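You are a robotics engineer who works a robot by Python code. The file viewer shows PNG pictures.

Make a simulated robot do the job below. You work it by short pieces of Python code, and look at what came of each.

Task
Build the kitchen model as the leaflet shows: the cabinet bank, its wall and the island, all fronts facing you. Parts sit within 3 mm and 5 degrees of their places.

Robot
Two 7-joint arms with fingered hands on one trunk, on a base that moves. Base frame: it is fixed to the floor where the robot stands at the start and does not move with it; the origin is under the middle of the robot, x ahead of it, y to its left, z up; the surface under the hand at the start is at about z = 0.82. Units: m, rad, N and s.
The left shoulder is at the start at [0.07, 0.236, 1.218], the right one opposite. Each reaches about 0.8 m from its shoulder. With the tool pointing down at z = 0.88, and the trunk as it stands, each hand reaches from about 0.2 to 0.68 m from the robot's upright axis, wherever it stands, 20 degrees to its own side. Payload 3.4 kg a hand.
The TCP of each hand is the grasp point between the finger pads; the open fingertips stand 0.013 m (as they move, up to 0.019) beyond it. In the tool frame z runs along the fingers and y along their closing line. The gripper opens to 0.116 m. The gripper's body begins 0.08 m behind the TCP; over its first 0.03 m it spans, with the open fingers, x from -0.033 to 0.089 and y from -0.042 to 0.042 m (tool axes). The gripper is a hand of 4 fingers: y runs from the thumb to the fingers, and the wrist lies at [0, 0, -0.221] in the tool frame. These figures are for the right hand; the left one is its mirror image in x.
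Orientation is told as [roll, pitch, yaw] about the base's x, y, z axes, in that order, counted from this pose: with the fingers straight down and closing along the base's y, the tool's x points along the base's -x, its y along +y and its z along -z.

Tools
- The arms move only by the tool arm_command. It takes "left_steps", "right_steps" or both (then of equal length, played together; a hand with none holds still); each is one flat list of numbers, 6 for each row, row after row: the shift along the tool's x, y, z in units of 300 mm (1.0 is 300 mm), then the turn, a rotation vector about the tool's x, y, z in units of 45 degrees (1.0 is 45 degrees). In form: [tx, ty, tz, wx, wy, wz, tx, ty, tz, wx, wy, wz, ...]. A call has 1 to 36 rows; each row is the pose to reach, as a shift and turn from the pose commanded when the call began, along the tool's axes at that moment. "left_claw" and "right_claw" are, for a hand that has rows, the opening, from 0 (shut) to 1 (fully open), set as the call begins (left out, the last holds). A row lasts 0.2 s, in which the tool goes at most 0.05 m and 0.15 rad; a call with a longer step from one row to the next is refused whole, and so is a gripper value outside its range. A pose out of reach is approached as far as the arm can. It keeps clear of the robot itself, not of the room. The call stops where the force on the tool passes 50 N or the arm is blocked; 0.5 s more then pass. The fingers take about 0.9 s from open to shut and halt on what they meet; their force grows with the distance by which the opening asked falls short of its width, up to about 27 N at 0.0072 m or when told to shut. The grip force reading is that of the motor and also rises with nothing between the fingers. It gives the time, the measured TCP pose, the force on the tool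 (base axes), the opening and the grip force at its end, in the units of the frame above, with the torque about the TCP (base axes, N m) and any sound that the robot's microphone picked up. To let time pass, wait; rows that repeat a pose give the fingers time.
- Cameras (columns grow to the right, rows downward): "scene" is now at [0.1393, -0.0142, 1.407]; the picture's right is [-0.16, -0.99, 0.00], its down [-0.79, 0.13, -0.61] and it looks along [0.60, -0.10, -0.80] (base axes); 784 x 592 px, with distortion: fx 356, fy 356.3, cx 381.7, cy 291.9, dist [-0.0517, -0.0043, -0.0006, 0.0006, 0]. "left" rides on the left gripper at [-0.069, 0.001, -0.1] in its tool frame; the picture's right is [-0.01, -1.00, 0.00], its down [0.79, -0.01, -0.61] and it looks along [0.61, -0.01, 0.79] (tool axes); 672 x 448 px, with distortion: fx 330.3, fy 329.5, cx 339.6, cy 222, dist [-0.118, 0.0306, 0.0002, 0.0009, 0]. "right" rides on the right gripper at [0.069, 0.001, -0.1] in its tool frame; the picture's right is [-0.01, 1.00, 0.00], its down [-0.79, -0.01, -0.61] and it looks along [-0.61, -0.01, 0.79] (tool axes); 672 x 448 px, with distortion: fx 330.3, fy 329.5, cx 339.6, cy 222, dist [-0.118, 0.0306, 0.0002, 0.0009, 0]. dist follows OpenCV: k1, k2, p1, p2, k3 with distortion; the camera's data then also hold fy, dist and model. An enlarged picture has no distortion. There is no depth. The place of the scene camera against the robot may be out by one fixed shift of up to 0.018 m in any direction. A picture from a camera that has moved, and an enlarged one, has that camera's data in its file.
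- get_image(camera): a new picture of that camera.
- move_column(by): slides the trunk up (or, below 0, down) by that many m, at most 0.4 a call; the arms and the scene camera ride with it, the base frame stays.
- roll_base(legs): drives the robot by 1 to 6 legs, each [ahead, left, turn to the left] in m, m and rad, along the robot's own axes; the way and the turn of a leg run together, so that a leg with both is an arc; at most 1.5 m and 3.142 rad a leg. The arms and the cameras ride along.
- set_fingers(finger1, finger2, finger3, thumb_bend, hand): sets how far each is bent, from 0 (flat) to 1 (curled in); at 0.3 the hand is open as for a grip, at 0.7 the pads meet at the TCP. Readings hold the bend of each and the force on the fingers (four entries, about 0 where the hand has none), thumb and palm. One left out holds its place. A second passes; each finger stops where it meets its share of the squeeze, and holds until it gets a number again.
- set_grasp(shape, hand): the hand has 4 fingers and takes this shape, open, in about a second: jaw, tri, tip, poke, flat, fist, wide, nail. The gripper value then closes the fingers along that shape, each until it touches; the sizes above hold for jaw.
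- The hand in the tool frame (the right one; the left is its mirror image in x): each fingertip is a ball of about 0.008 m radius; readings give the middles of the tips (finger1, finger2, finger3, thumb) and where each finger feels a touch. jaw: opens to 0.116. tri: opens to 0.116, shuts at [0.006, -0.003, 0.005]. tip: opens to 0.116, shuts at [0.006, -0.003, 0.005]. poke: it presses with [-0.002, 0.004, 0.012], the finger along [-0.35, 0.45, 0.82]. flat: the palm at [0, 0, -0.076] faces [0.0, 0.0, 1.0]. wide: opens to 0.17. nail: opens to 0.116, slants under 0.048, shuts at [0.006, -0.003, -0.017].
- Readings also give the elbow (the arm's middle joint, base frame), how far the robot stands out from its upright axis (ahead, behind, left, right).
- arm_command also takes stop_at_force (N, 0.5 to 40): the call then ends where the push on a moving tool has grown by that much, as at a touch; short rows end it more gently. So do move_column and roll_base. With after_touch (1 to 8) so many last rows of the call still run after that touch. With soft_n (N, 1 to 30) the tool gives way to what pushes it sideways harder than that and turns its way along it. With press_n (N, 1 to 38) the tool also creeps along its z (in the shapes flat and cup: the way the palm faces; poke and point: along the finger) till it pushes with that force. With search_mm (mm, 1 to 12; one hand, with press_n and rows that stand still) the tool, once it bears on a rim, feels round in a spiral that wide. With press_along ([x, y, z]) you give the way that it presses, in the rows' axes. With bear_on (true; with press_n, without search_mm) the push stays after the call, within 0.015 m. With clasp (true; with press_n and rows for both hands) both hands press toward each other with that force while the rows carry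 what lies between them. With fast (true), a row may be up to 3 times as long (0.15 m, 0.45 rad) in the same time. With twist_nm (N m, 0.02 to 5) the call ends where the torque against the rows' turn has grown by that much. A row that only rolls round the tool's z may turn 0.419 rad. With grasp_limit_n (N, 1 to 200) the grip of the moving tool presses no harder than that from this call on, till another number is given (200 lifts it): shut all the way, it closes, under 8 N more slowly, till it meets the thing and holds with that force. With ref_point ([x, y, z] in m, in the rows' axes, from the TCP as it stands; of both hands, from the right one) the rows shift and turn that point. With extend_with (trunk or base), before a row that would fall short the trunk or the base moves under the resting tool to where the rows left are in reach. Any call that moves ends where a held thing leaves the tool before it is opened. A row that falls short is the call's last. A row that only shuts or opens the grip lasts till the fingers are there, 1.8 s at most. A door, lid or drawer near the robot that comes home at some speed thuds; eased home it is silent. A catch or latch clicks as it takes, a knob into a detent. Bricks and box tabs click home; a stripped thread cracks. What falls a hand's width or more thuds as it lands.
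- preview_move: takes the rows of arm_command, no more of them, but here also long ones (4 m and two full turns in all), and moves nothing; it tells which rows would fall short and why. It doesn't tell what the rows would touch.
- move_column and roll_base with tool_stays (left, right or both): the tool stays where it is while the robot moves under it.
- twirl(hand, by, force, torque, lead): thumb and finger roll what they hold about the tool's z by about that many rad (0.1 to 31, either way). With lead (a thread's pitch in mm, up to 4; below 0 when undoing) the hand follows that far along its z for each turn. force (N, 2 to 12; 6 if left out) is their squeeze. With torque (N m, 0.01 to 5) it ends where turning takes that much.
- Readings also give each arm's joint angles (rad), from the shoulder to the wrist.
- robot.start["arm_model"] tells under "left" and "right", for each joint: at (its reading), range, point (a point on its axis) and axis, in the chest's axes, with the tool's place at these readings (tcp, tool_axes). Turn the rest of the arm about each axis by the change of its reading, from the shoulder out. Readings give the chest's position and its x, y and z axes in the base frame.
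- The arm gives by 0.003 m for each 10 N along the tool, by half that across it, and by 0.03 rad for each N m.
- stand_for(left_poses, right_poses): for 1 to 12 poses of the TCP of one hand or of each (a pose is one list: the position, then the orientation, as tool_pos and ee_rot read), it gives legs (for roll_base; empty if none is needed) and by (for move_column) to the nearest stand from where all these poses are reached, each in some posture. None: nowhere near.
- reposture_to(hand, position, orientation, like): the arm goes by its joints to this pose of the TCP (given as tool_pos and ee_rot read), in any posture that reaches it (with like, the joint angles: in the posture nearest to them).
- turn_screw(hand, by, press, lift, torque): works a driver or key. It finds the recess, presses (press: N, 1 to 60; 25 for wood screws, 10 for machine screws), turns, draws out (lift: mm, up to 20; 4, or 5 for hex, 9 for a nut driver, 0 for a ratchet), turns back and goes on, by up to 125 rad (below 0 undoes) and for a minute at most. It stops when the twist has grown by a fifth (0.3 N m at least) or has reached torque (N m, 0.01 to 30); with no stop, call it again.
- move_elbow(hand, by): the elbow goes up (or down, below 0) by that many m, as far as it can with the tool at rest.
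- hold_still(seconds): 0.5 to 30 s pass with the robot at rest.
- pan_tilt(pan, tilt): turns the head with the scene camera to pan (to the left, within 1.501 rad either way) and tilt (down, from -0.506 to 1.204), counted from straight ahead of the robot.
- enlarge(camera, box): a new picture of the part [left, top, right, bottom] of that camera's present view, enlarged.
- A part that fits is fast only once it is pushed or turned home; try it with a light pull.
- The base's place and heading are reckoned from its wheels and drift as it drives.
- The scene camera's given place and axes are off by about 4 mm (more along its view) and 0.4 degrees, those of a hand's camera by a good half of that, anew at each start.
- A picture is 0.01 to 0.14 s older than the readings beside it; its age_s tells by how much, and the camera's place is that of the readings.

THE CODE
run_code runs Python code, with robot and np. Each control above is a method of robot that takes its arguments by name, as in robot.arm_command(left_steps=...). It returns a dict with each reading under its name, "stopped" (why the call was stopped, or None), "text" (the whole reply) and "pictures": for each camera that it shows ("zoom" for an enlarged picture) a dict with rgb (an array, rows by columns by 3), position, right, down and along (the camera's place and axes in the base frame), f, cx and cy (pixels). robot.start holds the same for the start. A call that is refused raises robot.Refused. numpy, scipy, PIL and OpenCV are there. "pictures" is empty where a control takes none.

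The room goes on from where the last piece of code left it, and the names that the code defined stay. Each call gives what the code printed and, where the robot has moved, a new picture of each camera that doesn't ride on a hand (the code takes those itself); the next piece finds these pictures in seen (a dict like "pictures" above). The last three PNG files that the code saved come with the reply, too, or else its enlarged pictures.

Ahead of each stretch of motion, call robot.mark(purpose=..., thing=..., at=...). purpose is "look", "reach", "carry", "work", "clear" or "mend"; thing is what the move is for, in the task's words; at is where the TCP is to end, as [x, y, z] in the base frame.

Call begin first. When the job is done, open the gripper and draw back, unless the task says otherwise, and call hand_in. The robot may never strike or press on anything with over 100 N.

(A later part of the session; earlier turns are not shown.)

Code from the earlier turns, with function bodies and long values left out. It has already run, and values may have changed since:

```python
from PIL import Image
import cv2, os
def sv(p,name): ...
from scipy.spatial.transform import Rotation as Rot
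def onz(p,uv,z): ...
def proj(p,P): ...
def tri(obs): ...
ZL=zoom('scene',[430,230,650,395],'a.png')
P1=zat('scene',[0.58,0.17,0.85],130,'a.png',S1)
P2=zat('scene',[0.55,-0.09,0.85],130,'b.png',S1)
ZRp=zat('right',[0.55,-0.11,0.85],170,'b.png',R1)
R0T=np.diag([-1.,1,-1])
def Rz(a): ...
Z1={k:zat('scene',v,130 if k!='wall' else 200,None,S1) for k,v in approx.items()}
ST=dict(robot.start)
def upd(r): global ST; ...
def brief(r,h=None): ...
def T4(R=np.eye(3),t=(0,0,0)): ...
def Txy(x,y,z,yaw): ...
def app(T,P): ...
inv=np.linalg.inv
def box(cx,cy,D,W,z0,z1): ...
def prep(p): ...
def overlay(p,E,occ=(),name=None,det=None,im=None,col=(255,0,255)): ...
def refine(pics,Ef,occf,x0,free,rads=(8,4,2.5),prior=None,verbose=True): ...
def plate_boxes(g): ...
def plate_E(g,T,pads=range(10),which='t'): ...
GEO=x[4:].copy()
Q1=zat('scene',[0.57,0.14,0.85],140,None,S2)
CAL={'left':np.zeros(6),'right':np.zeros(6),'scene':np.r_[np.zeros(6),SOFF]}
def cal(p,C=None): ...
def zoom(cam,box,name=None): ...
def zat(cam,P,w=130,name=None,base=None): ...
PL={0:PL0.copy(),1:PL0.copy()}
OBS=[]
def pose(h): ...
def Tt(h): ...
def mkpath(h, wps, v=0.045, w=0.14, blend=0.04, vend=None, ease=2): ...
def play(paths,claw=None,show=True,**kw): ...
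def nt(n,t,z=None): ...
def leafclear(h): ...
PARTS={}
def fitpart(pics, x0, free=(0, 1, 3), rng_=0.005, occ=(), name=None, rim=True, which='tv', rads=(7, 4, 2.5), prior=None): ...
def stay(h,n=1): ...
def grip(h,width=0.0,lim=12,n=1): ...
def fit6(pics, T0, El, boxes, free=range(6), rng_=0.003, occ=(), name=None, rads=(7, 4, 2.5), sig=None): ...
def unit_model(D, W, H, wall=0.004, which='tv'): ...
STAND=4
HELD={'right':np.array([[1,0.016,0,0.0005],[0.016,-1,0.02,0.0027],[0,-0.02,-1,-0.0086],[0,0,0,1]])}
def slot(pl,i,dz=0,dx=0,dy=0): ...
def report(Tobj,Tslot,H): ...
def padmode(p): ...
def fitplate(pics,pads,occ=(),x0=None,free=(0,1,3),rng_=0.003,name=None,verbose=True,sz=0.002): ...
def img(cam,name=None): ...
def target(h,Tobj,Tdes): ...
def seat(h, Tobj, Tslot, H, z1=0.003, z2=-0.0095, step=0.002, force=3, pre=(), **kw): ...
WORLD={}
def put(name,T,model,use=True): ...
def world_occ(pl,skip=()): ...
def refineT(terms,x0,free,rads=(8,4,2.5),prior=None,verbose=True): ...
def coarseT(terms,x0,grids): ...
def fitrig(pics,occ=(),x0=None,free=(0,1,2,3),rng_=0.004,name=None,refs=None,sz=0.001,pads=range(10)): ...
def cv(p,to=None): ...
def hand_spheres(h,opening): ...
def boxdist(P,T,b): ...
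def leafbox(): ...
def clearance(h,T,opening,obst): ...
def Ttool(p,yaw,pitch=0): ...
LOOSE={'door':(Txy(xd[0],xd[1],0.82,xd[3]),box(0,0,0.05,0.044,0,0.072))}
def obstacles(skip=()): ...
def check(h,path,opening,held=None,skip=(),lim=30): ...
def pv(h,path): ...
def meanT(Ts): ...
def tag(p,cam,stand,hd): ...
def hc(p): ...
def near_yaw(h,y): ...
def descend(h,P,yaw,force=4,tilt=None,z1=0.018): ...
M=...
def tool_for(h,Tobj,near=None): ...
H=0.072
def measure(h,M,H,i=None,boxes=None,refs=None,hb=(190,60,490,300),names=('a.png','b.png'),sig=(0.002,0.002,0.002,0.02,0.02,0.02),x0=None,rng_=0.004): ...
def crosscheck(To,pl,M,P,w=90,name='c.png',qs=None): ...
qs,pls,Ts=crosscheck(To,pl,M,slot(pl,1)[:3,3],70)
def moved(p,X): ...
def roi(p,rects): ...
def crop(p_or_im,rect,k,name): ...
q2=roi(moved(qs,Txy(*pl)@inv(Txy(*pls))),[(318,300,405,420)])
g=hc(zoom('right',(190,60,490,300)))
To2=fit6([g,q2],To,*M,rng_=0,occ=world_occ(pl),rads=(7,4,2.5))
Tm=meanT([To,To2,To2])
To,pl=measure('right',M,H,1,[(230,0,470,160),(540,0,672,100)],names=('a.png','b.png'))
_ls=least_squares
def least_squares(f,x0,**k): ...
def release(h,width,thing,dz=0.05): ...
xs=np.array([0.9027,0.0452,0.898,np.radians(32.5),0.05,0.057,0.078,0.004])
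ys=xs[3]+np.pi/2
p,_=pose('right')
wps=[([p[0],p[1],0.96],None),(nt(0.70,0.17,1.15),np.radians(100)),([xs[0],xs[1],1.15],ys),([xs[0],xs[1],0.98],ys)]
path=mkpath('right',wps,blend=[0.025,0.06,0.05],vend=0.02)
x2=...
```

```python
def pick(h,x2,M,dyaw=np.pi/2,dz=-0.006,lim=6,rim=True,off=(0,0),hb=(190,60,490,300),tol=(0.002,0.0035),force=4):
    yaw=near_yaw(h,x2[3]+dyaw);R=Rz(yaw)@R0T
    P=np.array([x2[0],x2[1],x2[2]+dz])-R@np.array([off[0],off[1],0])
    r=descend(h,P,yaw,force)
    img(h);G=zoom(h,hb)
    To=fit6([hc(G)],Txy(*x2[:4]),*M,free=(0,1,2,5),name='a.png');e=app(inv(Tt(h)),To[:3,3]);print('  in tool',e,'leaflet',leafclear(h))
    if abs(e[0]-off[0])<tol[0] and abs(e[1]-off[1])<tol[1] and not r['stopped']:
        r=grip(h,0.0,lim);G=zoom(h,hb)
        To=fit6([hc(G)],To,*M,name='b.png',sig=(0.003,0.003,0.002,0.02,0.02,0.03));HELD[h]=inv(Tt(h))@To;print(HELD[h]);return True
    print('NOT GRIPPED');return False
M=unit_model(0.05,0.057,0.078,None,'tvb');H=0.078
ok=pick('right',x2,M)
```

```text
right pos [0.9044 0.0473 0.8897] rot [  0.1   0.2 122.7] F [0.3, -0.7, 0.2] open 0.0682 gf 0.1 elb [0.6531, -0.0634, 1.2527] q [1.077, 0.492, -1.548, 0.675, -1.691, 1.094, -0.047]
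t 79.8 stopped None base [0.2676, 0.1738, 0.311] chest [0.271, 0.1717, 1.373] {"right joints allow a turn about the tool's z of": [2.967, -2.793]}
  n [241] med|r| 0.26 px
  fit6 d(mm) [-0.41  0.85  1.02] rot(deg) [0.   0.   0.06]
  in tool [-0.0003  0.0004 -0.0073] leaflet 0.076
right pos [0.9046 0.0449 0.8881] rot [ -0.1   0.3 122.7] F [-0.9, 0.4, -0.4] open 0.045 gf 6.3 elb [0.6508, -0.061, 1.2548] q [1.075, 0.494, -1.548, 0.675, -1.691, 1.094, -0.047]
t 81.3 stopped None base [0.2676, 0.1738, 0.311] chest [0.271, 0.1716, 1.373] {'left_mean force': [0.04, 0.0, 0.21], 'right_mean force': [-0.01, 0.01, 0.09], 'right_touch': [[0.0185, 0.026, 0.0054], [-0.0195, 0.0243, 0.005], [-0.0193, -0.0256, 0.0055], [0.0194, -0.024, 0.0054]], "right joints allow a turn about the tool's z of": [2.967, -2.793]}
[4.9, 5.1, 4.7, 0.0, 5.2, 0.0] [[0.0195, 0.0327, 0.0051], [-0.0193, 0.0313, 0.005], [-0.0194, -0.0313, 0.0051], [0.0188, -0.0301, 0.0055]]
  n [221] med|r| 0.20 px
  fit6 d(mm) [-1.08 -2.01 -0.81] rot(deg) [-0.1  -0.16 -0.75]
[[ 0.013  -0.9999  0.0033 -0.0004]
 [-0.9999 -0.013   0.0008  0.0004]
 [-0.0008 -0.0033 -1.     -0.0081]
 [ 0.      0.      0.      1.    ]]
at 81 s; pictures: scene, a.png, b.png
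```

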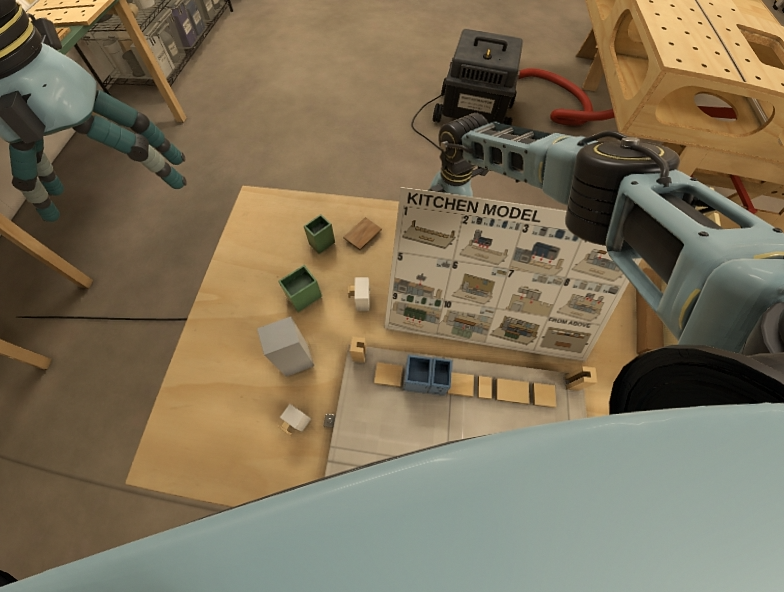

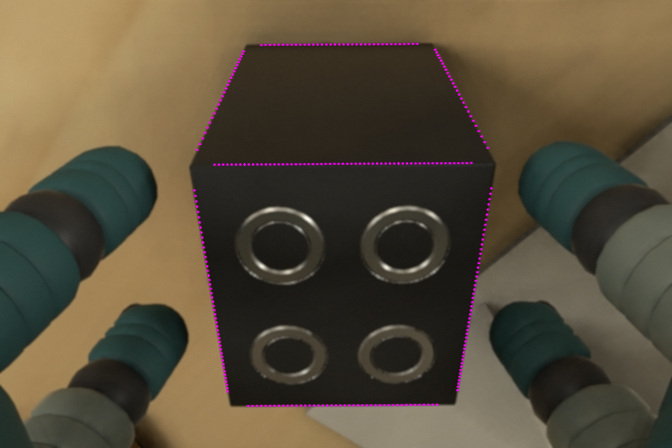

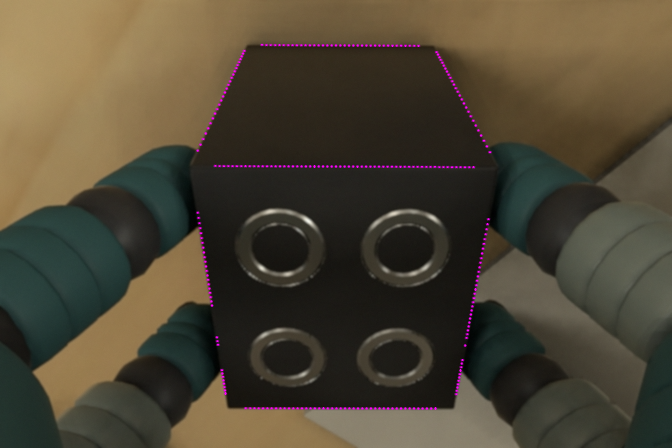

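```python
def survey(keys,centers=((0.56,0.13,0.87),(0.54,-0.04,0.87)),w=130,name='c.png',update=True,free=(0,1,5),pads=range(10),refs=()):
    S=img('scene');P=[cal(zat('scene',c,w,None,S)) for c in centers]
    pl=fitrig(P,free=(0,1,3),refs=list(refs),pads=pads);E=[]
    for k in keys:
        o=WORLD[k];T=fit6(P,Txy(*pl)@o['T'],o['E'],o['B'],free=free,rng_=0.0016,occ=world_occ(pl,(k,)),rads=(5,3,2))
        Tn=inv(Txy(*pl))@T;print(k,(Tn[:3,3]*1000).round(2),np.degrees(Rot.from_matrix(Tn[:3,:3]).as_rotvec()).round(2))
        if update:o['T']=Tn
        E.append(app(T,o['E']))
    if name: overlay(P[0],np.concatenate(E+[plate_E(GEO,Txy(*pl),pads)]),world_occ(pl),name)
    return pl
pls=survey(['door','drB']);print(GEO[:7]*1000)
del LOOSE['stove']
w=tool_for('right',slot(PL[STAND],3,H+0.008,dy=-0.010),np.radians(83));p,_=pose('right')
robot.mark(purpose="carry",thing="stove",at=[float(v) for v in w[0]])
wps=[([p[0],p[1],1.20],None),(nt(0.72,0.11,1.20),np.radians(105)),(nt(0.60,0.085,1.01),w[1],w[2]),(w[0]+[0.004,-0.006,0.022],w[1],w[2]),w]
path=mkpath('right',wps,blend=[0.06,0.05,0.04,0.01],vend=0.012)
check('right',path,0.046,(HELD['right'],M[1]))
if pv('right',path):
    r=play({'right':path})
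    R13=img('right','a.png')
```

```text
n [161, 321] med [0.18, 0.19]
  rig d(mm,mrad) [-0.98 -0.08  0.    1.18]
  n [189, 0] med|r| 0.46 px
  fit6 d(mm) [-0.15 -0.36  0.  ] rot(deg) [0.   0.   0.35]
door [-0.45 95.38 63.7 ] [0.   0.   0.35]
  n [167, 94] med|r| 0.28 px
  fit6 d(mm) [0.1  0.23 0.  ] rot(deg) [ 0.    0.   -0.07]
drB [ 0.25 54.87 63.7 ] [-0.05 -0.13 -0.2 ]
[ 148.565    95.3437   55.1438    8.3732  -38.409   -91.7109 -153.034 ]
  clearances {'held-table': (5.4, 0), 'held-drB': (10.9, 22), 'hand-drB': (15.1, 22), 'held-plate': (16.0, 22)}
  23 rows: every row is in reach
right pos [0.5459 0.0273 0.9271] rot [ 0.4  0.1 83.9] F [-0.2, 0.1, -0.9] open 0.0447 gf 6.2 elb [0.5632, -0.2422, 1.2951] q [0.85, 1.227, -1.852, 2.37, -2.494, 1.157, 1.812]
t 86.4 stopped None base [0.2676, 0.1738, 0.311] chest [0.2704, 0.1701, 1.3767] {'right_touch': [[0.0182, 0.0249, 0.0051], [-0.0188, 0.0245, 0.0045], [-0.0191, -0.0255, 0.005], [0.019, -0.0253, 0.0048]], "right joints allow a turn about the tool's z of": [1.222, -5.061]}
at 86 s; pictures: scene, c.png, a.png
```

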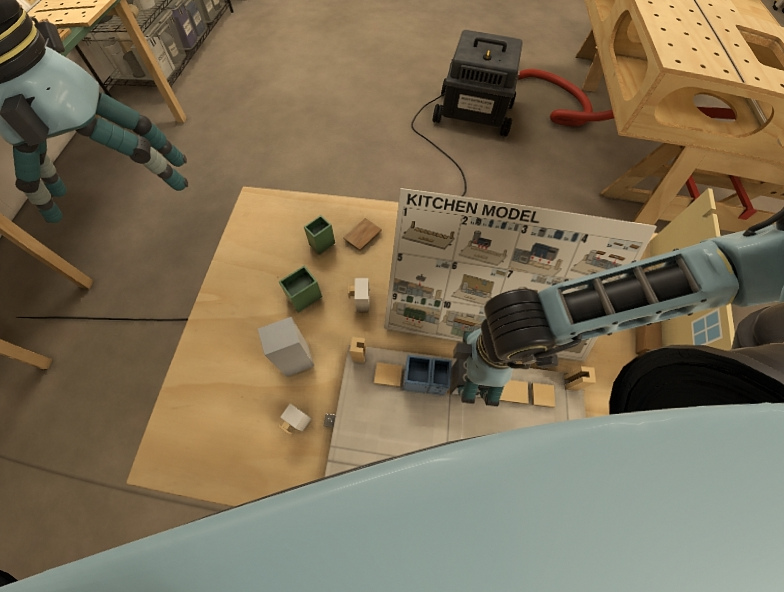

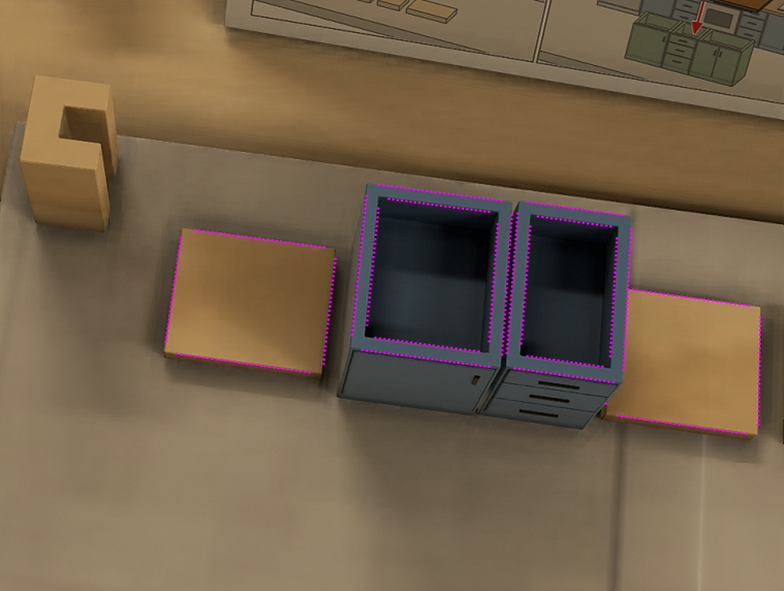

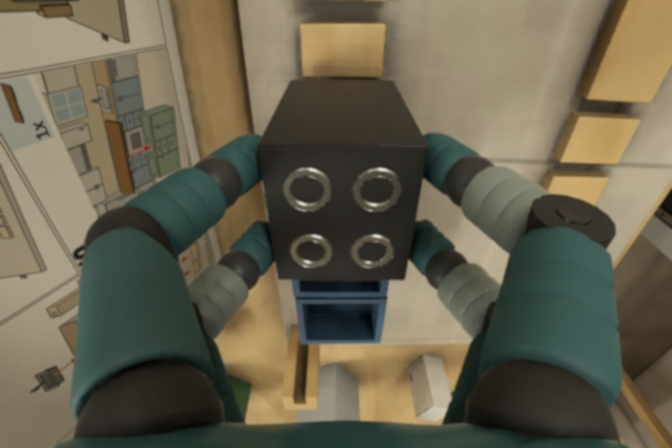

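```python
To,pl=measure('right',M,H,3,[(260,0,430,113),(470,0,672,200),(270,260,410,353)],names=('a.png','b.png','c.png'))
```

```text
n [202] med|r| 0.34 px
  fit6 d(mm) [0.39 0.17 0.3 ] rot(deg) [-0.26  0.24  0.15]
  n [218, 220, 0, 0, 0, 535] med [0.33, 1.06, None, None, None, 0.52]
  rig d(mm,mrad) [-0.97  0.03 -0.95  0.5 ]
  bottom vs slot (mm) [ 0.26 -7.08 12.24] top [ 1.06 -6.8  90.23] rot [-0.2   0.59  0.56]
at 86 s; pictures: a.png, b.png, c.png
```

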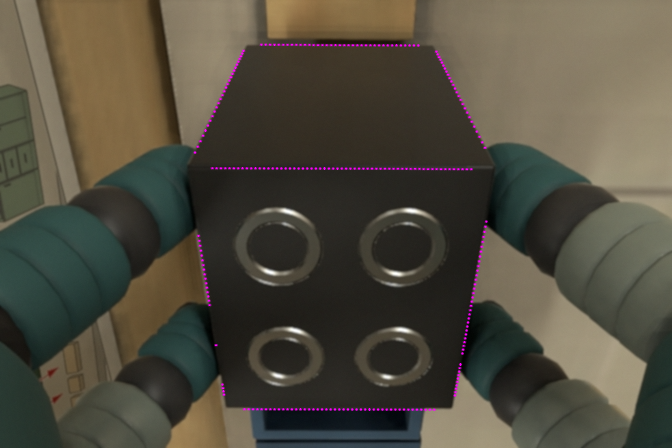

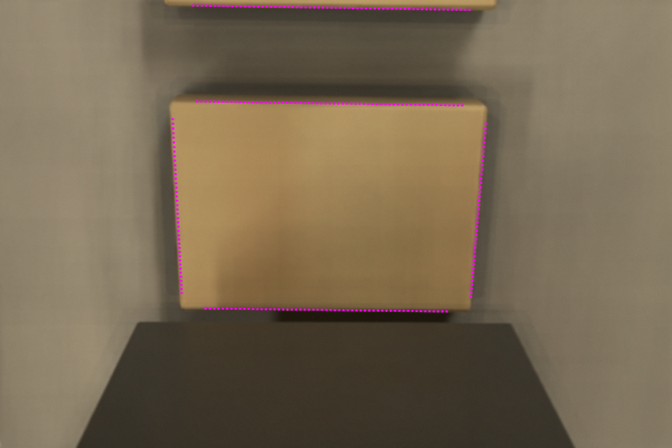

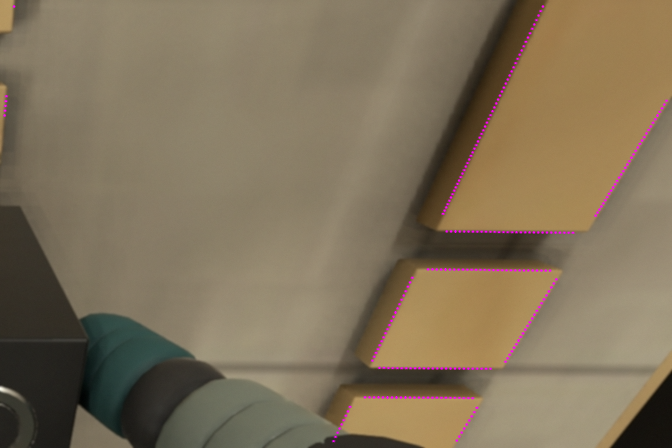

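```python
def Txy(x,y,z,yaw,rx=0,ry=0):
    R=Rz(yaw)
    if rx or ry:R=R@Rot.from_rotvec([rx,ry,0]).as_matrix()
    return T4(R,(x,y,z))
def plate_occ(x): return [(Txy(*x),b) for b in plate_boxes(GEO)]
def fitrig(pics,occ=(),x0=None,free=(0,1,2,3,4,5),rng_=0.004,name=None,refs=None,sz=0.001,pads=range(10),st=0.002):
    x0=np.r_[(PL[STAND] if x0 is None else x0),0,0][:6];pads=list(pads)
    oc=lambda x:plate_occ(x)+world_occ(x)+list(occ)
    Ep=lambda x:plate_E(GEO,Txy(*x),pads,'t');terms=[(padmode(p),Ep,oc) for p in pics]
    ks=[k for k,o in WORLD.items() if (o['use'] if refs is None else k in refs)]
    if ks:
        EL=np.concatenate([app(WORLD[k]['T'],WORLD[k]['E']) for k in ks]);Ew=lambda x:app(Txy(*x),EL)
        terms+=[(p,Ew,oc) for p in pics]
    x=x0
    if rng_:
        g=np.arange(-rng_,rng_+1e-6,0.0005);x=coarseT(terms,x0,{0:g,1:g,**({2:np.arange(-0.002,0.0021,0.001)} if 2 in free else {})})
    x=refineT(terms,x,free,prior=lambda xx:np.array([(xx[2]-x0[2])/sz,(xx[3]-x0[3])/0.003,2*xx[4]/st,2*xx[5]/st]))
    print('  rig d(mm,mrad)',((x-x0)*1000).round(2))
    if name:
        for nm,p in zip(name if isinstance(name,list) else [name],pics): overlay(p,np.r_[Ep(x),Ew(x)] if ks else Ep(x),oc(x),nm)
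    return x
BX=[(260,0,430,113),(470,0,672,200),(270,260,410,353)]
To,pl=measure('right',M,H,3,BX,names=(None,))
r=seat('right',To,slot(pl,3),H,pre=[(0,-0.002,0.007)])
To,pl=measure('right',M,H,3,BX,names=('a.png','b.png'))
```

```text
n [201] med|r| 0.39 px
  fit6 d(mm) [ 0.02  0.01 -0.03] rot(deg) [-0.    0.01 -0.03]
  n [221, 219, 0, 0, 0, 524] med [0.4, 0.26, None, None, None, 0.3]
  rig d(mm,mrad) [-0.97  0.01 -0.83  2.08 -3.25  1.9 ]
  bottom vs slot (mm) [ 0.23 -7.09 12.09] top [ 0.91 -7.07 90.09] rot [-0.01  0.5   0.44]
right pos [0.5439 0.0336 0.9071] rot [-0.1 -0.1 83.3] F [0.5, 0.7, 1.2] open 0.0452 gf 6.3 elb [0.5741, -0.2311, 1.2812] q [0.866, 1.159, -1.909, 2.307, -2.531, 1.129, 1.868]
t 88.8 stopped None base [0.2676, 0.1738, 0.311] chest [0.2703, 0.173, 1.3745] {'right_touch': [[0.0187, 0.0259, 0.0045], [-0.019, 0.0253, 0.0052], [-0.0185, -0.0254, 0.0045], [0.0192, -0.0243, 0.0043]], "right joints allow a turn about the tool's z of": [1.222, -5.061]}
sank 20.0 of 21.6 mm
  n [200] med|r| 0.38 px
  fit6 d(mm) [-0.71 -0.04  0.1 ] rot(deg) [ 0.02 -1.05 -0.11]
  n [195, 223, 0, 0, 0, 528] med [0.71, 0.24, None, None, None, 0.83]
  rig d(mm,mrad) [-2.22 -0.35  0.16  0.43 -2.47  0.06]
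  bottom vs slot (mm) [ 0.   -0.3  -8.78] top [-1.3  -0.5  69.21] rot [ 0.15 -0.96 -0.15]
at 89 s; pictures: scene, a.png, b.png
```

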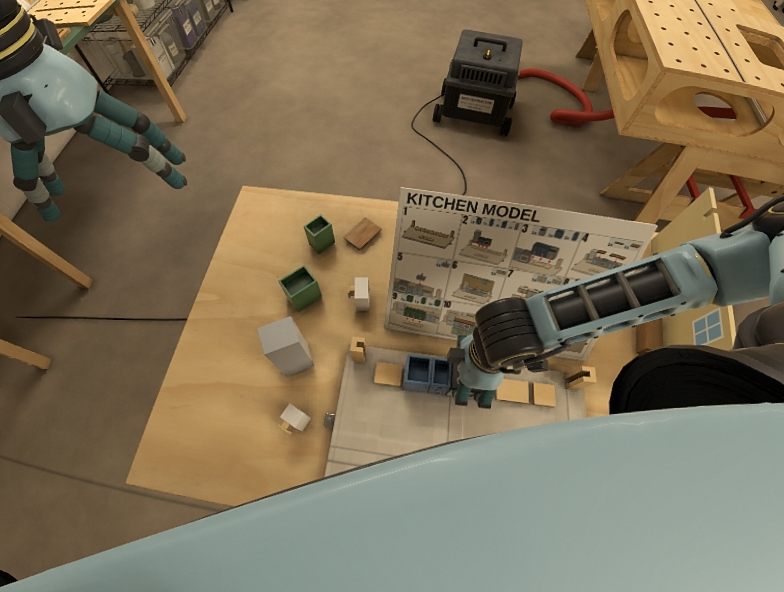

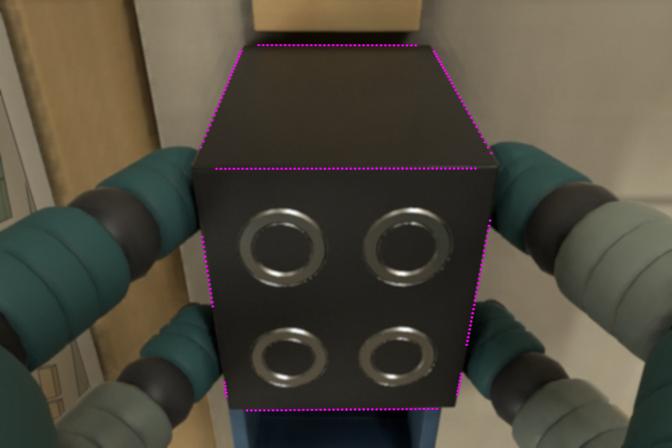

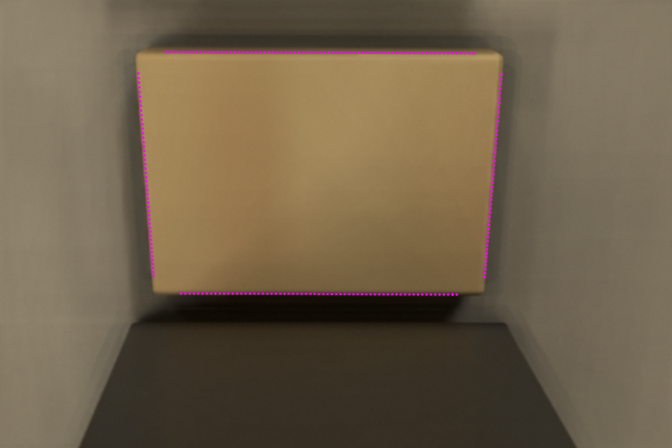

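```python
put('stove',slot([0,0,0,0],3,0.0697,0,-0.0002),unit_model(0.05,0.057,0.078,None,'t'))
def post_E(g,s):
    # g: x, y_inner(abs) , depth(x), width(y), top z, slot width, slot depth
    cx,yi,D,W,zt,sw,sd=g
    pts=[(cx-D/2,yi),(cx-D/2,yi+W),(cx+D/2,yi+W),(cx+D/2,yi),(cx+sw/2,yi),(cx+sw/2,yi+sd),(cx-sw/2,yi+sd),(cx-sw/2,yi)]
    E=[((pts[i][0],s*pts[i][1],zt),(pts[(i+1)%8][0],s*pts[(i+1)%8][1],zt)) for i in range(8)]
    E+=[((pts[i][0],s*pts[i][1],zt),(pts[i][0],s*pts[i][1],-0.008)) for i in(0,1,2,3)]
    return np.array(E)
def post_B(g,s):
    cx,yi,D,W,zt,sw,sd=g;t=(D-sw)/2
    return [box(cx-sw/2-t/2,s*(yi+W/2),t,W,-0.008,zt),box(cx+sw/2+t/2,s*(yi+W/2),t,W,-0.008,zt),box(cx,s*(yi+(W+sd)/2),D,W-sd,-0.008,zt)]
def toplate(p,pads=range(10),refs=()):
    c=cal(p);x=fitplate([c],pads,x0=PL[p['stand']],free=(0,1,3),verbose=False);return moved(c,inv(Txy(*x)))
PA=[toplate(p) for p in (P1,Q1)];PB=[toplate(P2)]
S=img('scene');q=zat('scene',[0.58,0.2,0.87],110,None,S);PA.append(toplate(q,[0]))
PB.append(toplate(OBS[12][0],range(3,7)));print(OBS[12][0]['stand'],OBS[12][0]['cam'])
print(tri([(PA[0],(96,120)),(PA[1],(-22,208))]), onz(PA[0],[(96,120),(165,128),(200,68),(127,58),(181,107),(138,104)],0.06))
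print(onz(PB[0],[(693,127),(772,138),(775,208),(691,199),(738,153),(739,180)],0.06))
print(tri([(PB[0],(775,208)),(toplate(ZRp,[5,6]),(101,281))]))
sv(q,'a.png')
xf=fitpart([cal(zat('scene',[0.6,0.37,0.9],130,None,S))],[0.5975,0.364,0.97,np.radians(22.2),0.05,0.06,0.15,0.004],(0,1,2,3),rim=False,which='tvb',name='b.png')
```

```text
4 scene
(array([0.0175, 0.2229, 0.0612]), [0.00021361538110570776, 0.0002136153811058066]) [[0.0185 0.2239 0.06  ]
 [0.0191 0.2015 0.06  ]
 [0.0459 0.1997 0.06  ]
 [0.0461 0.2242 0.06  ]
 [0.0285 0.1997 0.06  ]
 [0.0274 0.2135 0.06  ]]
[[ 0.0463 -0.1997  0.06  ]
 [ 0.0461 -0.2228  0.06  ]
 [ 0.0192 -0.2231  0.06  ]
 [ 0.0182 -0.1991  0.06  ]
 [ 0.0384 -0.2128  0.06  ]
 [ 0.028  -0.2129  0.06  ]]
(array([ 0.0188, -0.2226,  0.061 ]), [0.00041469588866236074, 0.0004146958886623369])
  n [264] med|r| 0.32 px
xy 0.5969 0.3627 top 0.9686 yaw 22.63 D 0.0500 W 0.0600 H 0.1500 wall 0.0040
at 89 s; pictures: a.png, b.png
```

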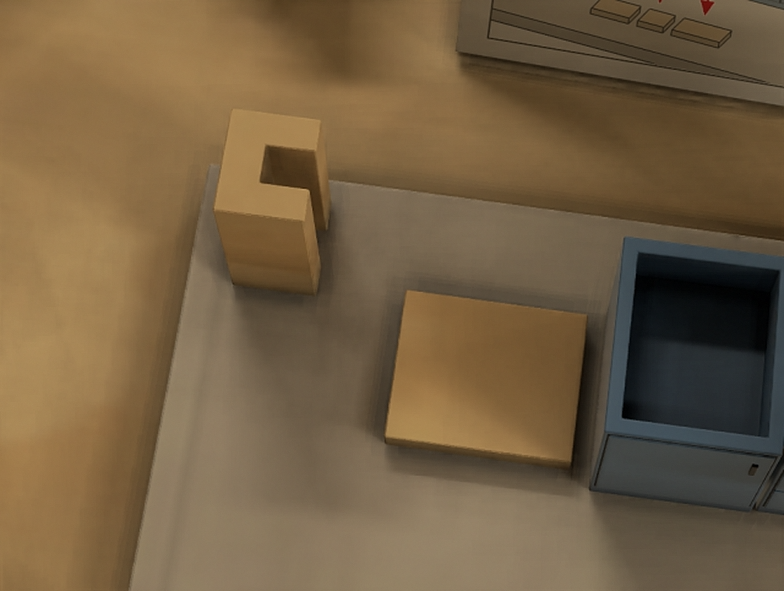

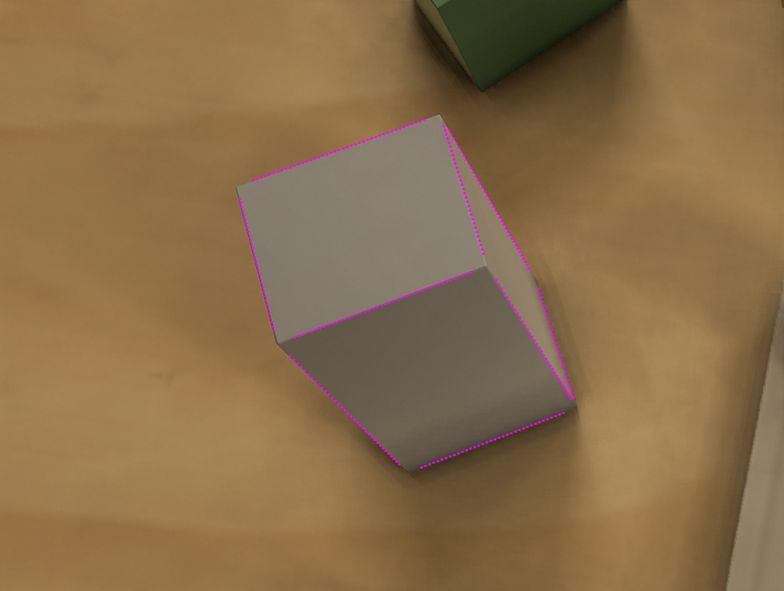

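```python
POST={}
for s,pics in((1,PA),(-1,PB)):
    g0=np.array([0.0325,0.1995,0.0275,0.0235,0.061,0.010,0.0135])
    g=refine(pics,lambda g:post_E(g,s),lambda g:[(np.eye(4),b) for b in post_B(g,s)],g0,range(7),rads=(6,4,2.5));POST[s]=g;print(s,(g*1000).round(2))
    put('postL' if s==1 else 'postR',np.eye(4),(post_E(g,s)[:8],post_B(g,s)))
def obstacles(skip=()):
    o={'leaf':leafbox(),**LOOSE};pl=PL[STAND]
    o['plate']=(Txy(*pl),box(-0.09,0,0.29,0.47,-0.026,-0.008));o['table']=(np.eye(4),box(0.6,0,3,3,0.7,0.819))
    for k,w in WORLD.items():
        for i,b in enumerate(w['B']):o[k+(str(i) if i else '')]=(Txy(*pl)@w['T'],b)
    return {k:v for k,v in o.items() if k not in skip}
_hs=hand_spheres
def hand_spheres(h,opening):
    m=1 if h=='right' else -1
    return np.r_[_hs(h,opening),[[0.078*m,y,-0.114,0.021] for y in(-0.008,0.008)]]
a=PARTS['drA'];xa=np.array([a[0]+0.001,a[1]-0.001,0.891,a[2],0.05,0.034,0.072,0.004]);ya=xa[3]+np.pi/2
yf=xf[3]-np.pi/2
release('right',0.068,'stove')
p,_=pose('right')
pr=mkpath('right',[([p[0],p[1],0.935],None),(nt(0.60,0.09,1.0),np.radians(80)),(nt(0.72,0.03,1.15),np.radians(50)),([0.895,-0.17,1.15],ya),([0.895,-0.17,0.99],ya)],blend=[0.012,0.04,0.05,0.04],vend=0.02)
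plf=mkpath('left',[([xf[0],xf[1],1.06],yf),([xf[0],xf[1],0.997],yf)],blend=0.05,vend=0.012,v=0.03,w=0.1)
check('right',pr,0.068,lim=40);check('left',plf,0.07)
if pv('right',pr) and pv('left',plf):
    robot.mark(purpose="reach",thing="fridge",at=[xf[0],xf[1],0.957])
    r=play({'right':pr,'left':plf},{'left':0.068})
    print(leafclear('right'))
    L4=img('left','a.png');R15=img('right','b.png')
```

```text
n [124, 88, 113] med|r| 0.34 px
1 [ 31.43 199.74  27.79  23.64  61.49  10.38  12.96]
  n [135, 24] med|r| 0.34 px
-1 [ 31.05 198.9   27.87  23.75  62.03  10.26  13.09]
  clearances {'hand-drB': (11.8, 0), 'hand-stove': (8.3, 0), 'hand-leaf': (33.7, 20)}
  clearances {'hand-fridge': (19.1, 18)}
  21 rows: every row is in reach
  19 rows: every row is in reach
left pos [0.5948 0.3622 0.9979] rot [  0.2   0.1 -67.2] F [0.1, 1.2, 0.4] open 0.0676 gf 0.1 elb [0.4303, 0.6139, 1.2832] q [1.175, 0.616, -1.66, 1.965, -2.002, 1.41, -1.66]
right pos [ 0.8937 -0.1697  0.9921] rot [  0.1   0.2 -10.7] F [0.8, -0.2, 0.0] open 0.0688 gf 0.1 elb [0.6063, -0.2127, 1.3223] q [1.162, 1.115, -1.506, 1.052, -1.574, 1.218, 2.002]
t 96.4 stopped None base [0.2676, 0.1738, 0.311] chest [0.2715, 0.1696, 1.3752] {"left joints allow a turn about the tool's z of": [1.396, -5.236], "right joints allow a turn about the tool's z of": [0.873, -4.887]}
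0.166
at 96 s; pictures: scene, a.png, b.png
```

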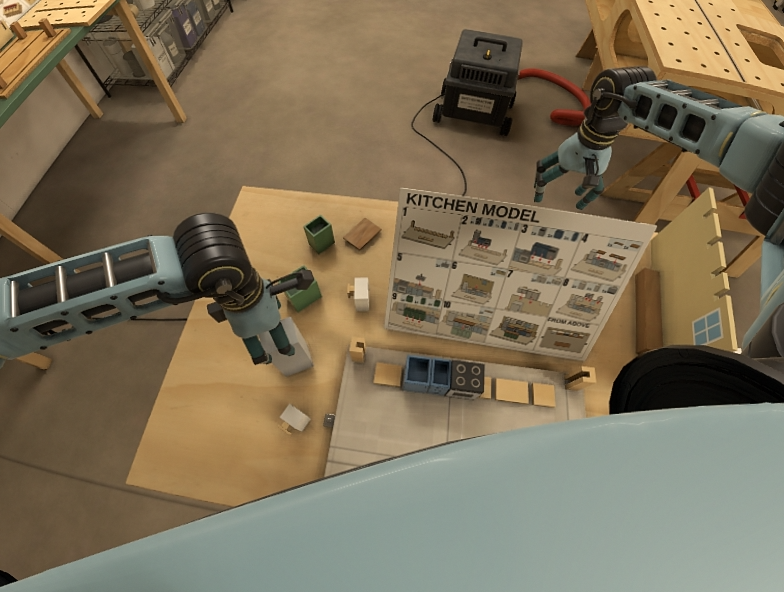

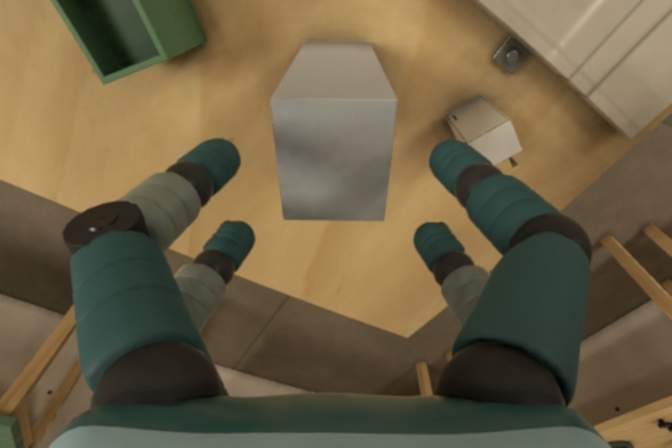

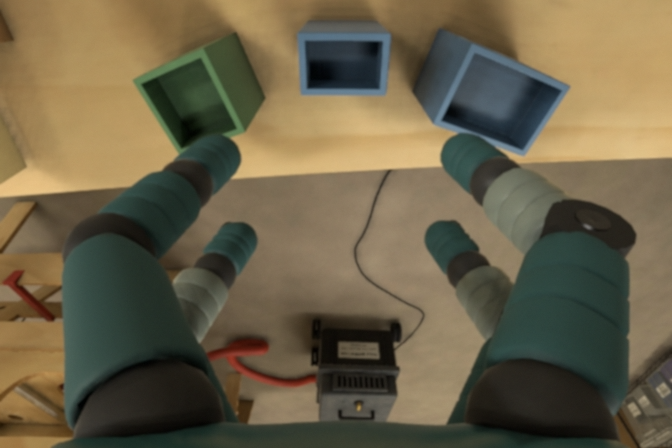

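```python
def tipcheck(h,name):
    zt=zoom(h,[170,100,510,327]);im=zt['rgb'].copy();c_=hc(zt)
    for t in ST[h+'_fingertips']:
        P=app(Tt(h),t);u=proj(c_,P)[0];rad=c_['f']*0.008/((P-c_['position'])@c_['along']);cv2.circle(im,(int(u[0]),int(u[1])),int(rad),(255,0,255),1)
    Image.fromarray(im).save(name)
tipcheck('left','a.png')
G=zoom('left',[180,20,500,233])
x2=fitpart([hc(G)],xf,(0,1,2,3,5,6),rim=False,which='tvb',name='b.png')
Ga=zoom('right',[260,0,440,120]);xa=fitpart([hc(Ga)],xa,(0,1,2,3),which='tvb')
d=PARTS['dbl'];Gd=zoom('right',[390,10,620,163]);xdb=fitpart([hc(Gd)],[d[0],d[1],0.891,d[2],0.05,0.07,0.072,0.004],(0,1,2,3,5),which='tvb')
d=PARTS['g3'];Gg=zoom('right',[100,15,310,155]);xg3=fitpart([hc(Gg)],[d[0],d[1],0.891,d[2],0.053,0.05,0.072,0.004],(0,1,3,4,5),which='tvb',name='c.png')
```

```text
n [220] med|r| 0.16 px
xy 0.5988 0.3615 top 0.9710 yaw 22.72 D 0.0500 W 0.0598 H 0.1420 wall 0.0040
  n [379] med|r| 0.42 px
xy 0.8654 -0.1625 top 0.8930 yaw -101.39 D 0.0500 W 0.0340 H 0.0720 wall 0.0040
  n [412] med|r| 0.36 px
xy 0.9041 -0.0724 top 0.8944 yaw 151.39 D 0.0500 W 0.0695 H 0.0720 wall 0.0040
  n [392] med|r| 0.59 px
xy 0.8692 -0.2594 top 0.8910 yaw 6.82 D 0.0532 W 0.0505 H 0.0720 wall 0.0040
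at 96 s; pictures: a.png, b.png, c.png
```

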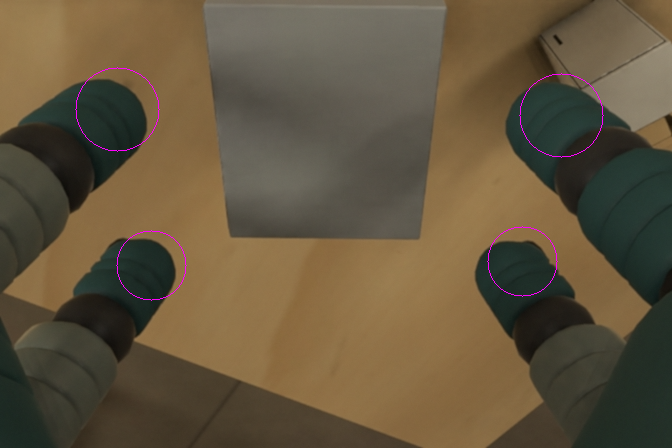

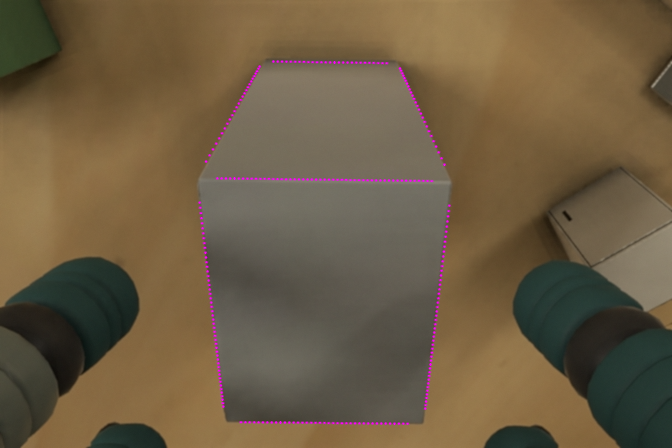

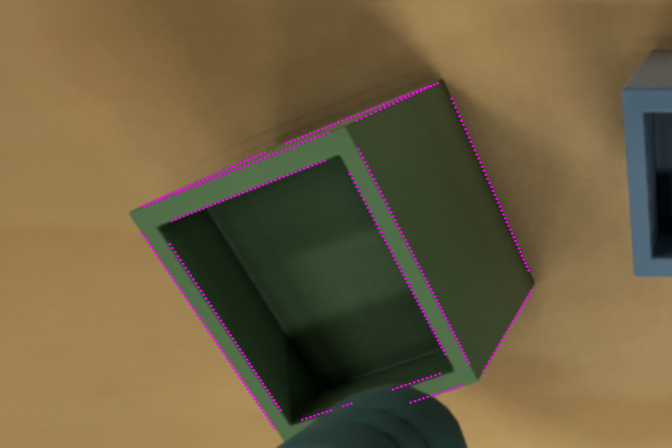

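```python
CAL['left'][0]+=0.0022;CAL['left'][1]-=0.0017
for p in (Z1['fridge'],ZL):
    fitpart([cv(p)],[0.597,0.363,0.969,np.radians(22.6),0.05,0.06,0.15,0.004],(0,1,2,3,5,6),rim=False,which='tvb',rads=(10,6,3))
x2=fitpart([hc(G)],x2,(0,1,2,3),rim=False,which='tv')
M=unit_model(0.05,0.06,0.15,None,'tvb');H=0.15
x2[3]+=np.pi
ok=pick('left',x2,M,dyaw=np.pi/2,dz=-0.012,lim=10,hb=(170,20,510,300))
```

```text
n [306] med|r| 0.31 px
xy 0.6008 0.3638 top 0.9680 yaw 22.44 D 0.0500 W 0.0605 H 0.1508 wall 0.0040
  n [171] med|r| 0.12 px
xy 0.5983 0.3587 top 0.9695 yaw 22.46 D 0.0500 W 0.0605 H 0.1497 wall 0.0040
  n [198] med|r| 0.17 px
xy 0.5973 0.3594 top 0.9700 yaw 22.72 D 0.0500 W 0.0598 H 0.1420 wall 0.0040
left pos [0.5966 0.3589 0.9586] rot [ -0.3  -0.1 -67.5] F [0.3, 0.7, -0.3] open 0.0676 gf 0.0 elb [0.429, 0.6026, 1.2624] q [1.115, 0.574, -1.702, 1.866, -2.056, 1.335, -1.689]
t 98.5 stopped None base [0.2676, 0.1738, 0.311] chest [0.2716, 0.1695, 1.3752] {"left joints allow a turn about the tool's z of": [1.396, -5.236]}
  n [211] med|r| 0.18 px
  fit6 d(mm) [ 1.1   0.26 -0.2 ] rot(deg) [ 0.    0.   -0.07]
  in tool [-0.0001 -0.0003 -0.0112] leaflet 0.311
left pos [0.5967 0.3588 0.9585] rot [ -0.3  -0.1 -67.5] F [0.6, 0.0, -0.4] open 0.0457 gf 10.3 elb [0.429, 0.6026, 1.2624] q [1.115, 0.574, -1.702, 1.866, -2.058, 1.335, -1.689]
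t 99.9 stopped None base [0.2676, 0.1738, 0.311] chest [0.2717, 0.1695, 1.3752] {'left_mean force': [-0.16, -0.1, 0.03], 'left_touch': [[-0.0191, 0.0255, 0.0055], [0.0186, 0.0253, 0.0056], [0.0192, -0.0254, 0.0053], [-0.0202, -0.0251, 0.0041]], 'right_mean force': [-0.12, -0.13, 0.06], "left joints allow a turn about the tool's z of": [1.396, -5.236]}
[8.3, 8.3, 8.1, 0.0, 8.5, 0.0] [[-0.0191, 0.0312, 0.0049], [0.0185, 0.031, 0.0046], [0.0185, -0.0297, 0.0052], [-0.0193, -0.0302, 0.0039]]
  n [190] med|r| 0.18 px
  fit6 d(mm) [-1.42 -0.19  0.35] rot(deg) [-0.1  -0.82  0.19]
[[-0.006  -1.     -0.0026  0.0002]
 [-0.9999  0.0059  0.0083  0.0011]
 [-0.0083  0.0027 -1.     -0.0117]
 [ 0.      0.      0.      1.    ]]
at 100 s; pictures: scene, a.png, b.png
```

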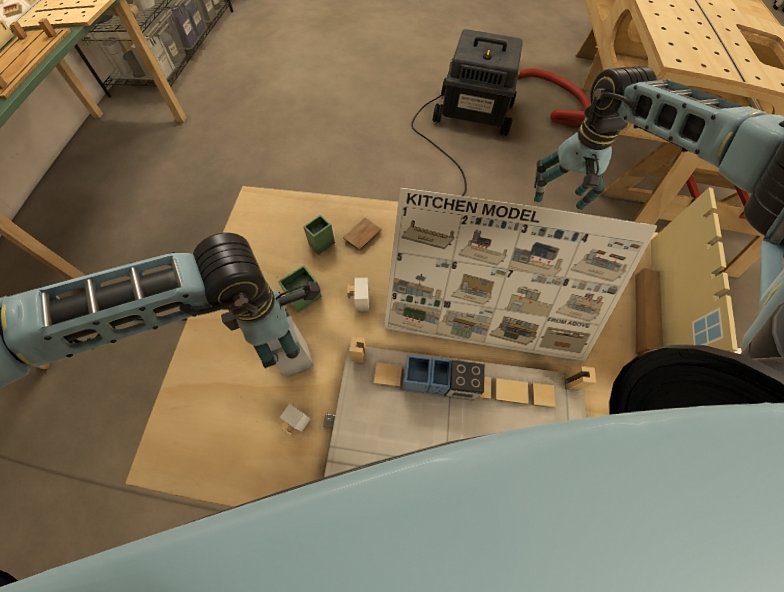

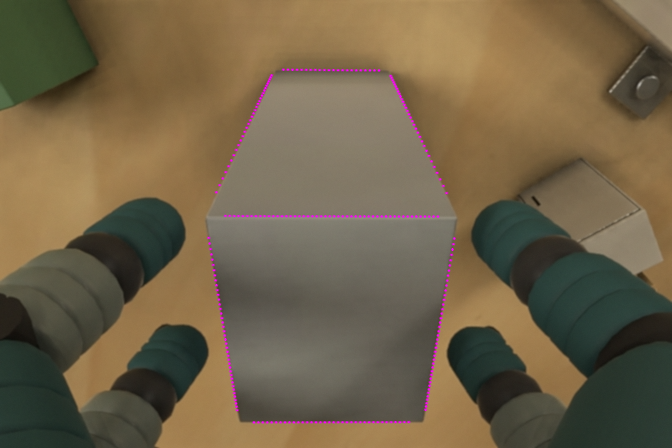

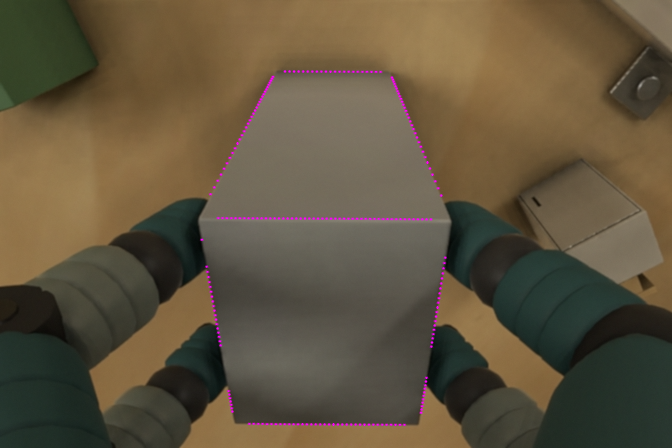

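```python
pls=survey(['door','drB','stove'],name=None,refs=['postL','postR'])
del LOOSE['fridge']
LOOSE['w_narrow']=(Txy(0.475,0.36,0.82,np.radians(45)),box(0,0,0.05,0.04,0,0.06));LOOSE['w_single']=(Txy(0.73,0.24,0.82,np.radians(90)),box(0,0,0.05,0.05,0,0.06))
w=tool_for('left',slot(PL[STAND],0,H+0.008,dy=0.007),np.radians(83));p,_=pose('left')
robot.mark(purpose="carry",thing="fridge",at=[float(v) for v in w[0]])
wps=[([p[0],p[1],1.02],None),([0.575,0.33,1.085],np.radians(-30)),(w[0]+[-0.003,0.004,0.095],w[1],w[2]),w]
path=mkpath('left',wps,blend=[0.02,0.04,0.02],vend=0.012)
check('left',path,0.046,(HELD['left'],M[1]))
if pv('left',path):
    r=play({'left':path})
    L5=img('left','a.png')
```

```text
n [91, 227, 63, 0] med [0.28, 0.17, 0.18, None]
  rig d(mm,mrad) [-0.95 -0.09  0.    1.14  0.    0.  ]
  n [188, 0] med|r| 0.48 px
  fit6 d(mm) [0.02 0.02 0.  ] rot(deg) [0.   0.   0.05]
door [-0.44 95.4  63.7 ] [0.  0.  0.4]
  n [165, 96] med|r| 0.34 px
  fit6 d(mm) [0.01 0.05 0.  ] rot(deg) [ 0.    0.   -0.01]
drB [ 0.25 54.92 63.7 ] [-0.05 -0.13 -0.21]
  n [80, 117] med|r| 0.45 px
  fit6 d(mm) [-0.62 -0.03  0.  ] rot(deg) [0.   0.   0.35]
stove [-0.62  8.14 69.7 ] [0.   0.   0.35]
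  clearances {'held-table': (7.9, 0), 'held-door': (8.0, 25), 'held-postL': (12.2, 22), 'held-postL1': (18.2, 22), 'held-postL2': (25.2, 22), 'held-plate': (16.0, 25)}
  26 rows: every row is in reach
left pos [0.5685 0.1811 0.9902] rot [ 0.3 -0.3 82. ] F [0.1, 0.0, -2.4] open 0.0459 gf 10.0 elb [0.4902, 0.4745, 1.2305] q [1.04, 0.049, -1.658, 1.738, -2.112, 1.562, 1.264]
t 105.8 stopped None base [0.2676, 0.1738, 0.311] chest [0.2717, 0.1686, 1.3737] {'left_touch': [[-0.0191, 0.0246, 0.0048], [0.0198, 0.0256, 0.005], [0.0192, -0.0254, 0.0049], [-0.0189, -0.0257, 0.0037]], "left joints allow a turn about the tool's z of": [4.363, -2.269]}
at 106 s; pictures: scene, a.png
```

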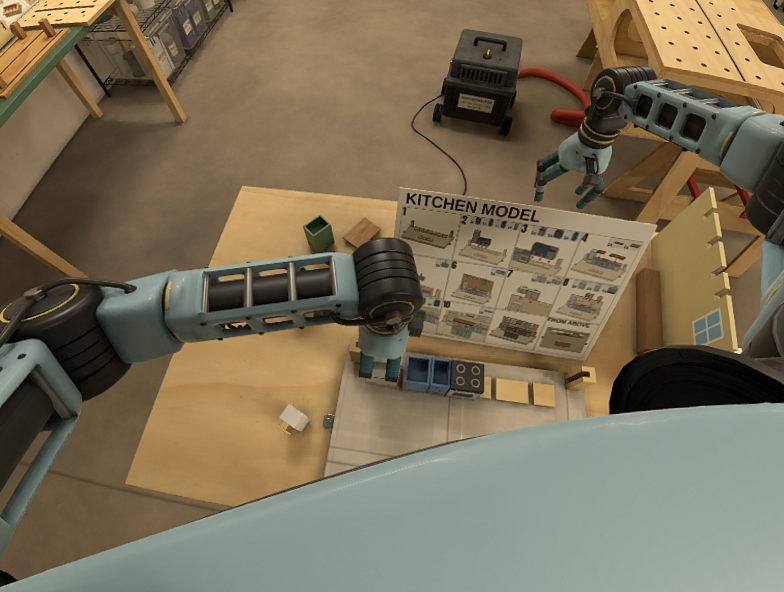

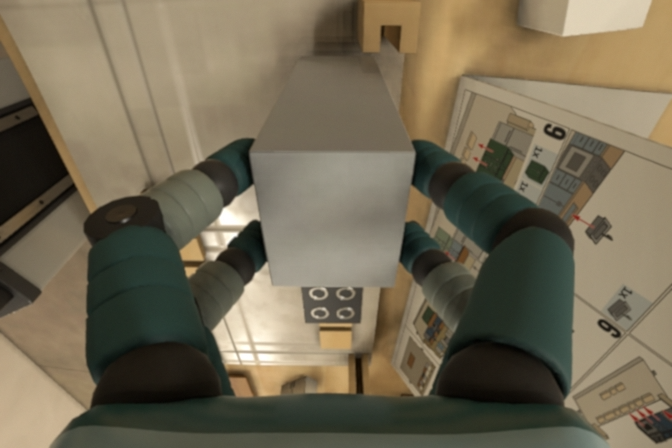

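```python
BXL=[(310,0,450,93),(265,280,405,373)]
To,pl=measure('left',M,H,0,BXL,hb=(170,20,510,300),names=(None,'a.png','b.png'))
qs,pls,Ts=crosscheck(To,pl,M,slot(pl,0)[:3,3]+[0,0,0.04],100)
```

```text
n [195] med|r| 0.40 px
  fit6 d(mm) [-0.1  -0.52 -0.05] rot(deg) [ 0.46  0.2  -0.17]
  n [0, 103, 203, 105] med [None, 0.32, 0.71, 0.38]
  rig d(mm,mrad) [-1.56 -1.87 -2.73 -2.84 -5.85 -5.23]
  bottom vs slot (mm) [ 2.51 10.63  9.23] top [  3.46   8.03 159.2 ] rot [ 0.99  0.37 -0.31]
  n [27, 395] med [0.36, 0.54]
  rig d(mm,mrad) [-1.16  0.05  0.   -0.42  0.    0.  ]
at 106 s; pictures: a.png, b.png, c.png
```

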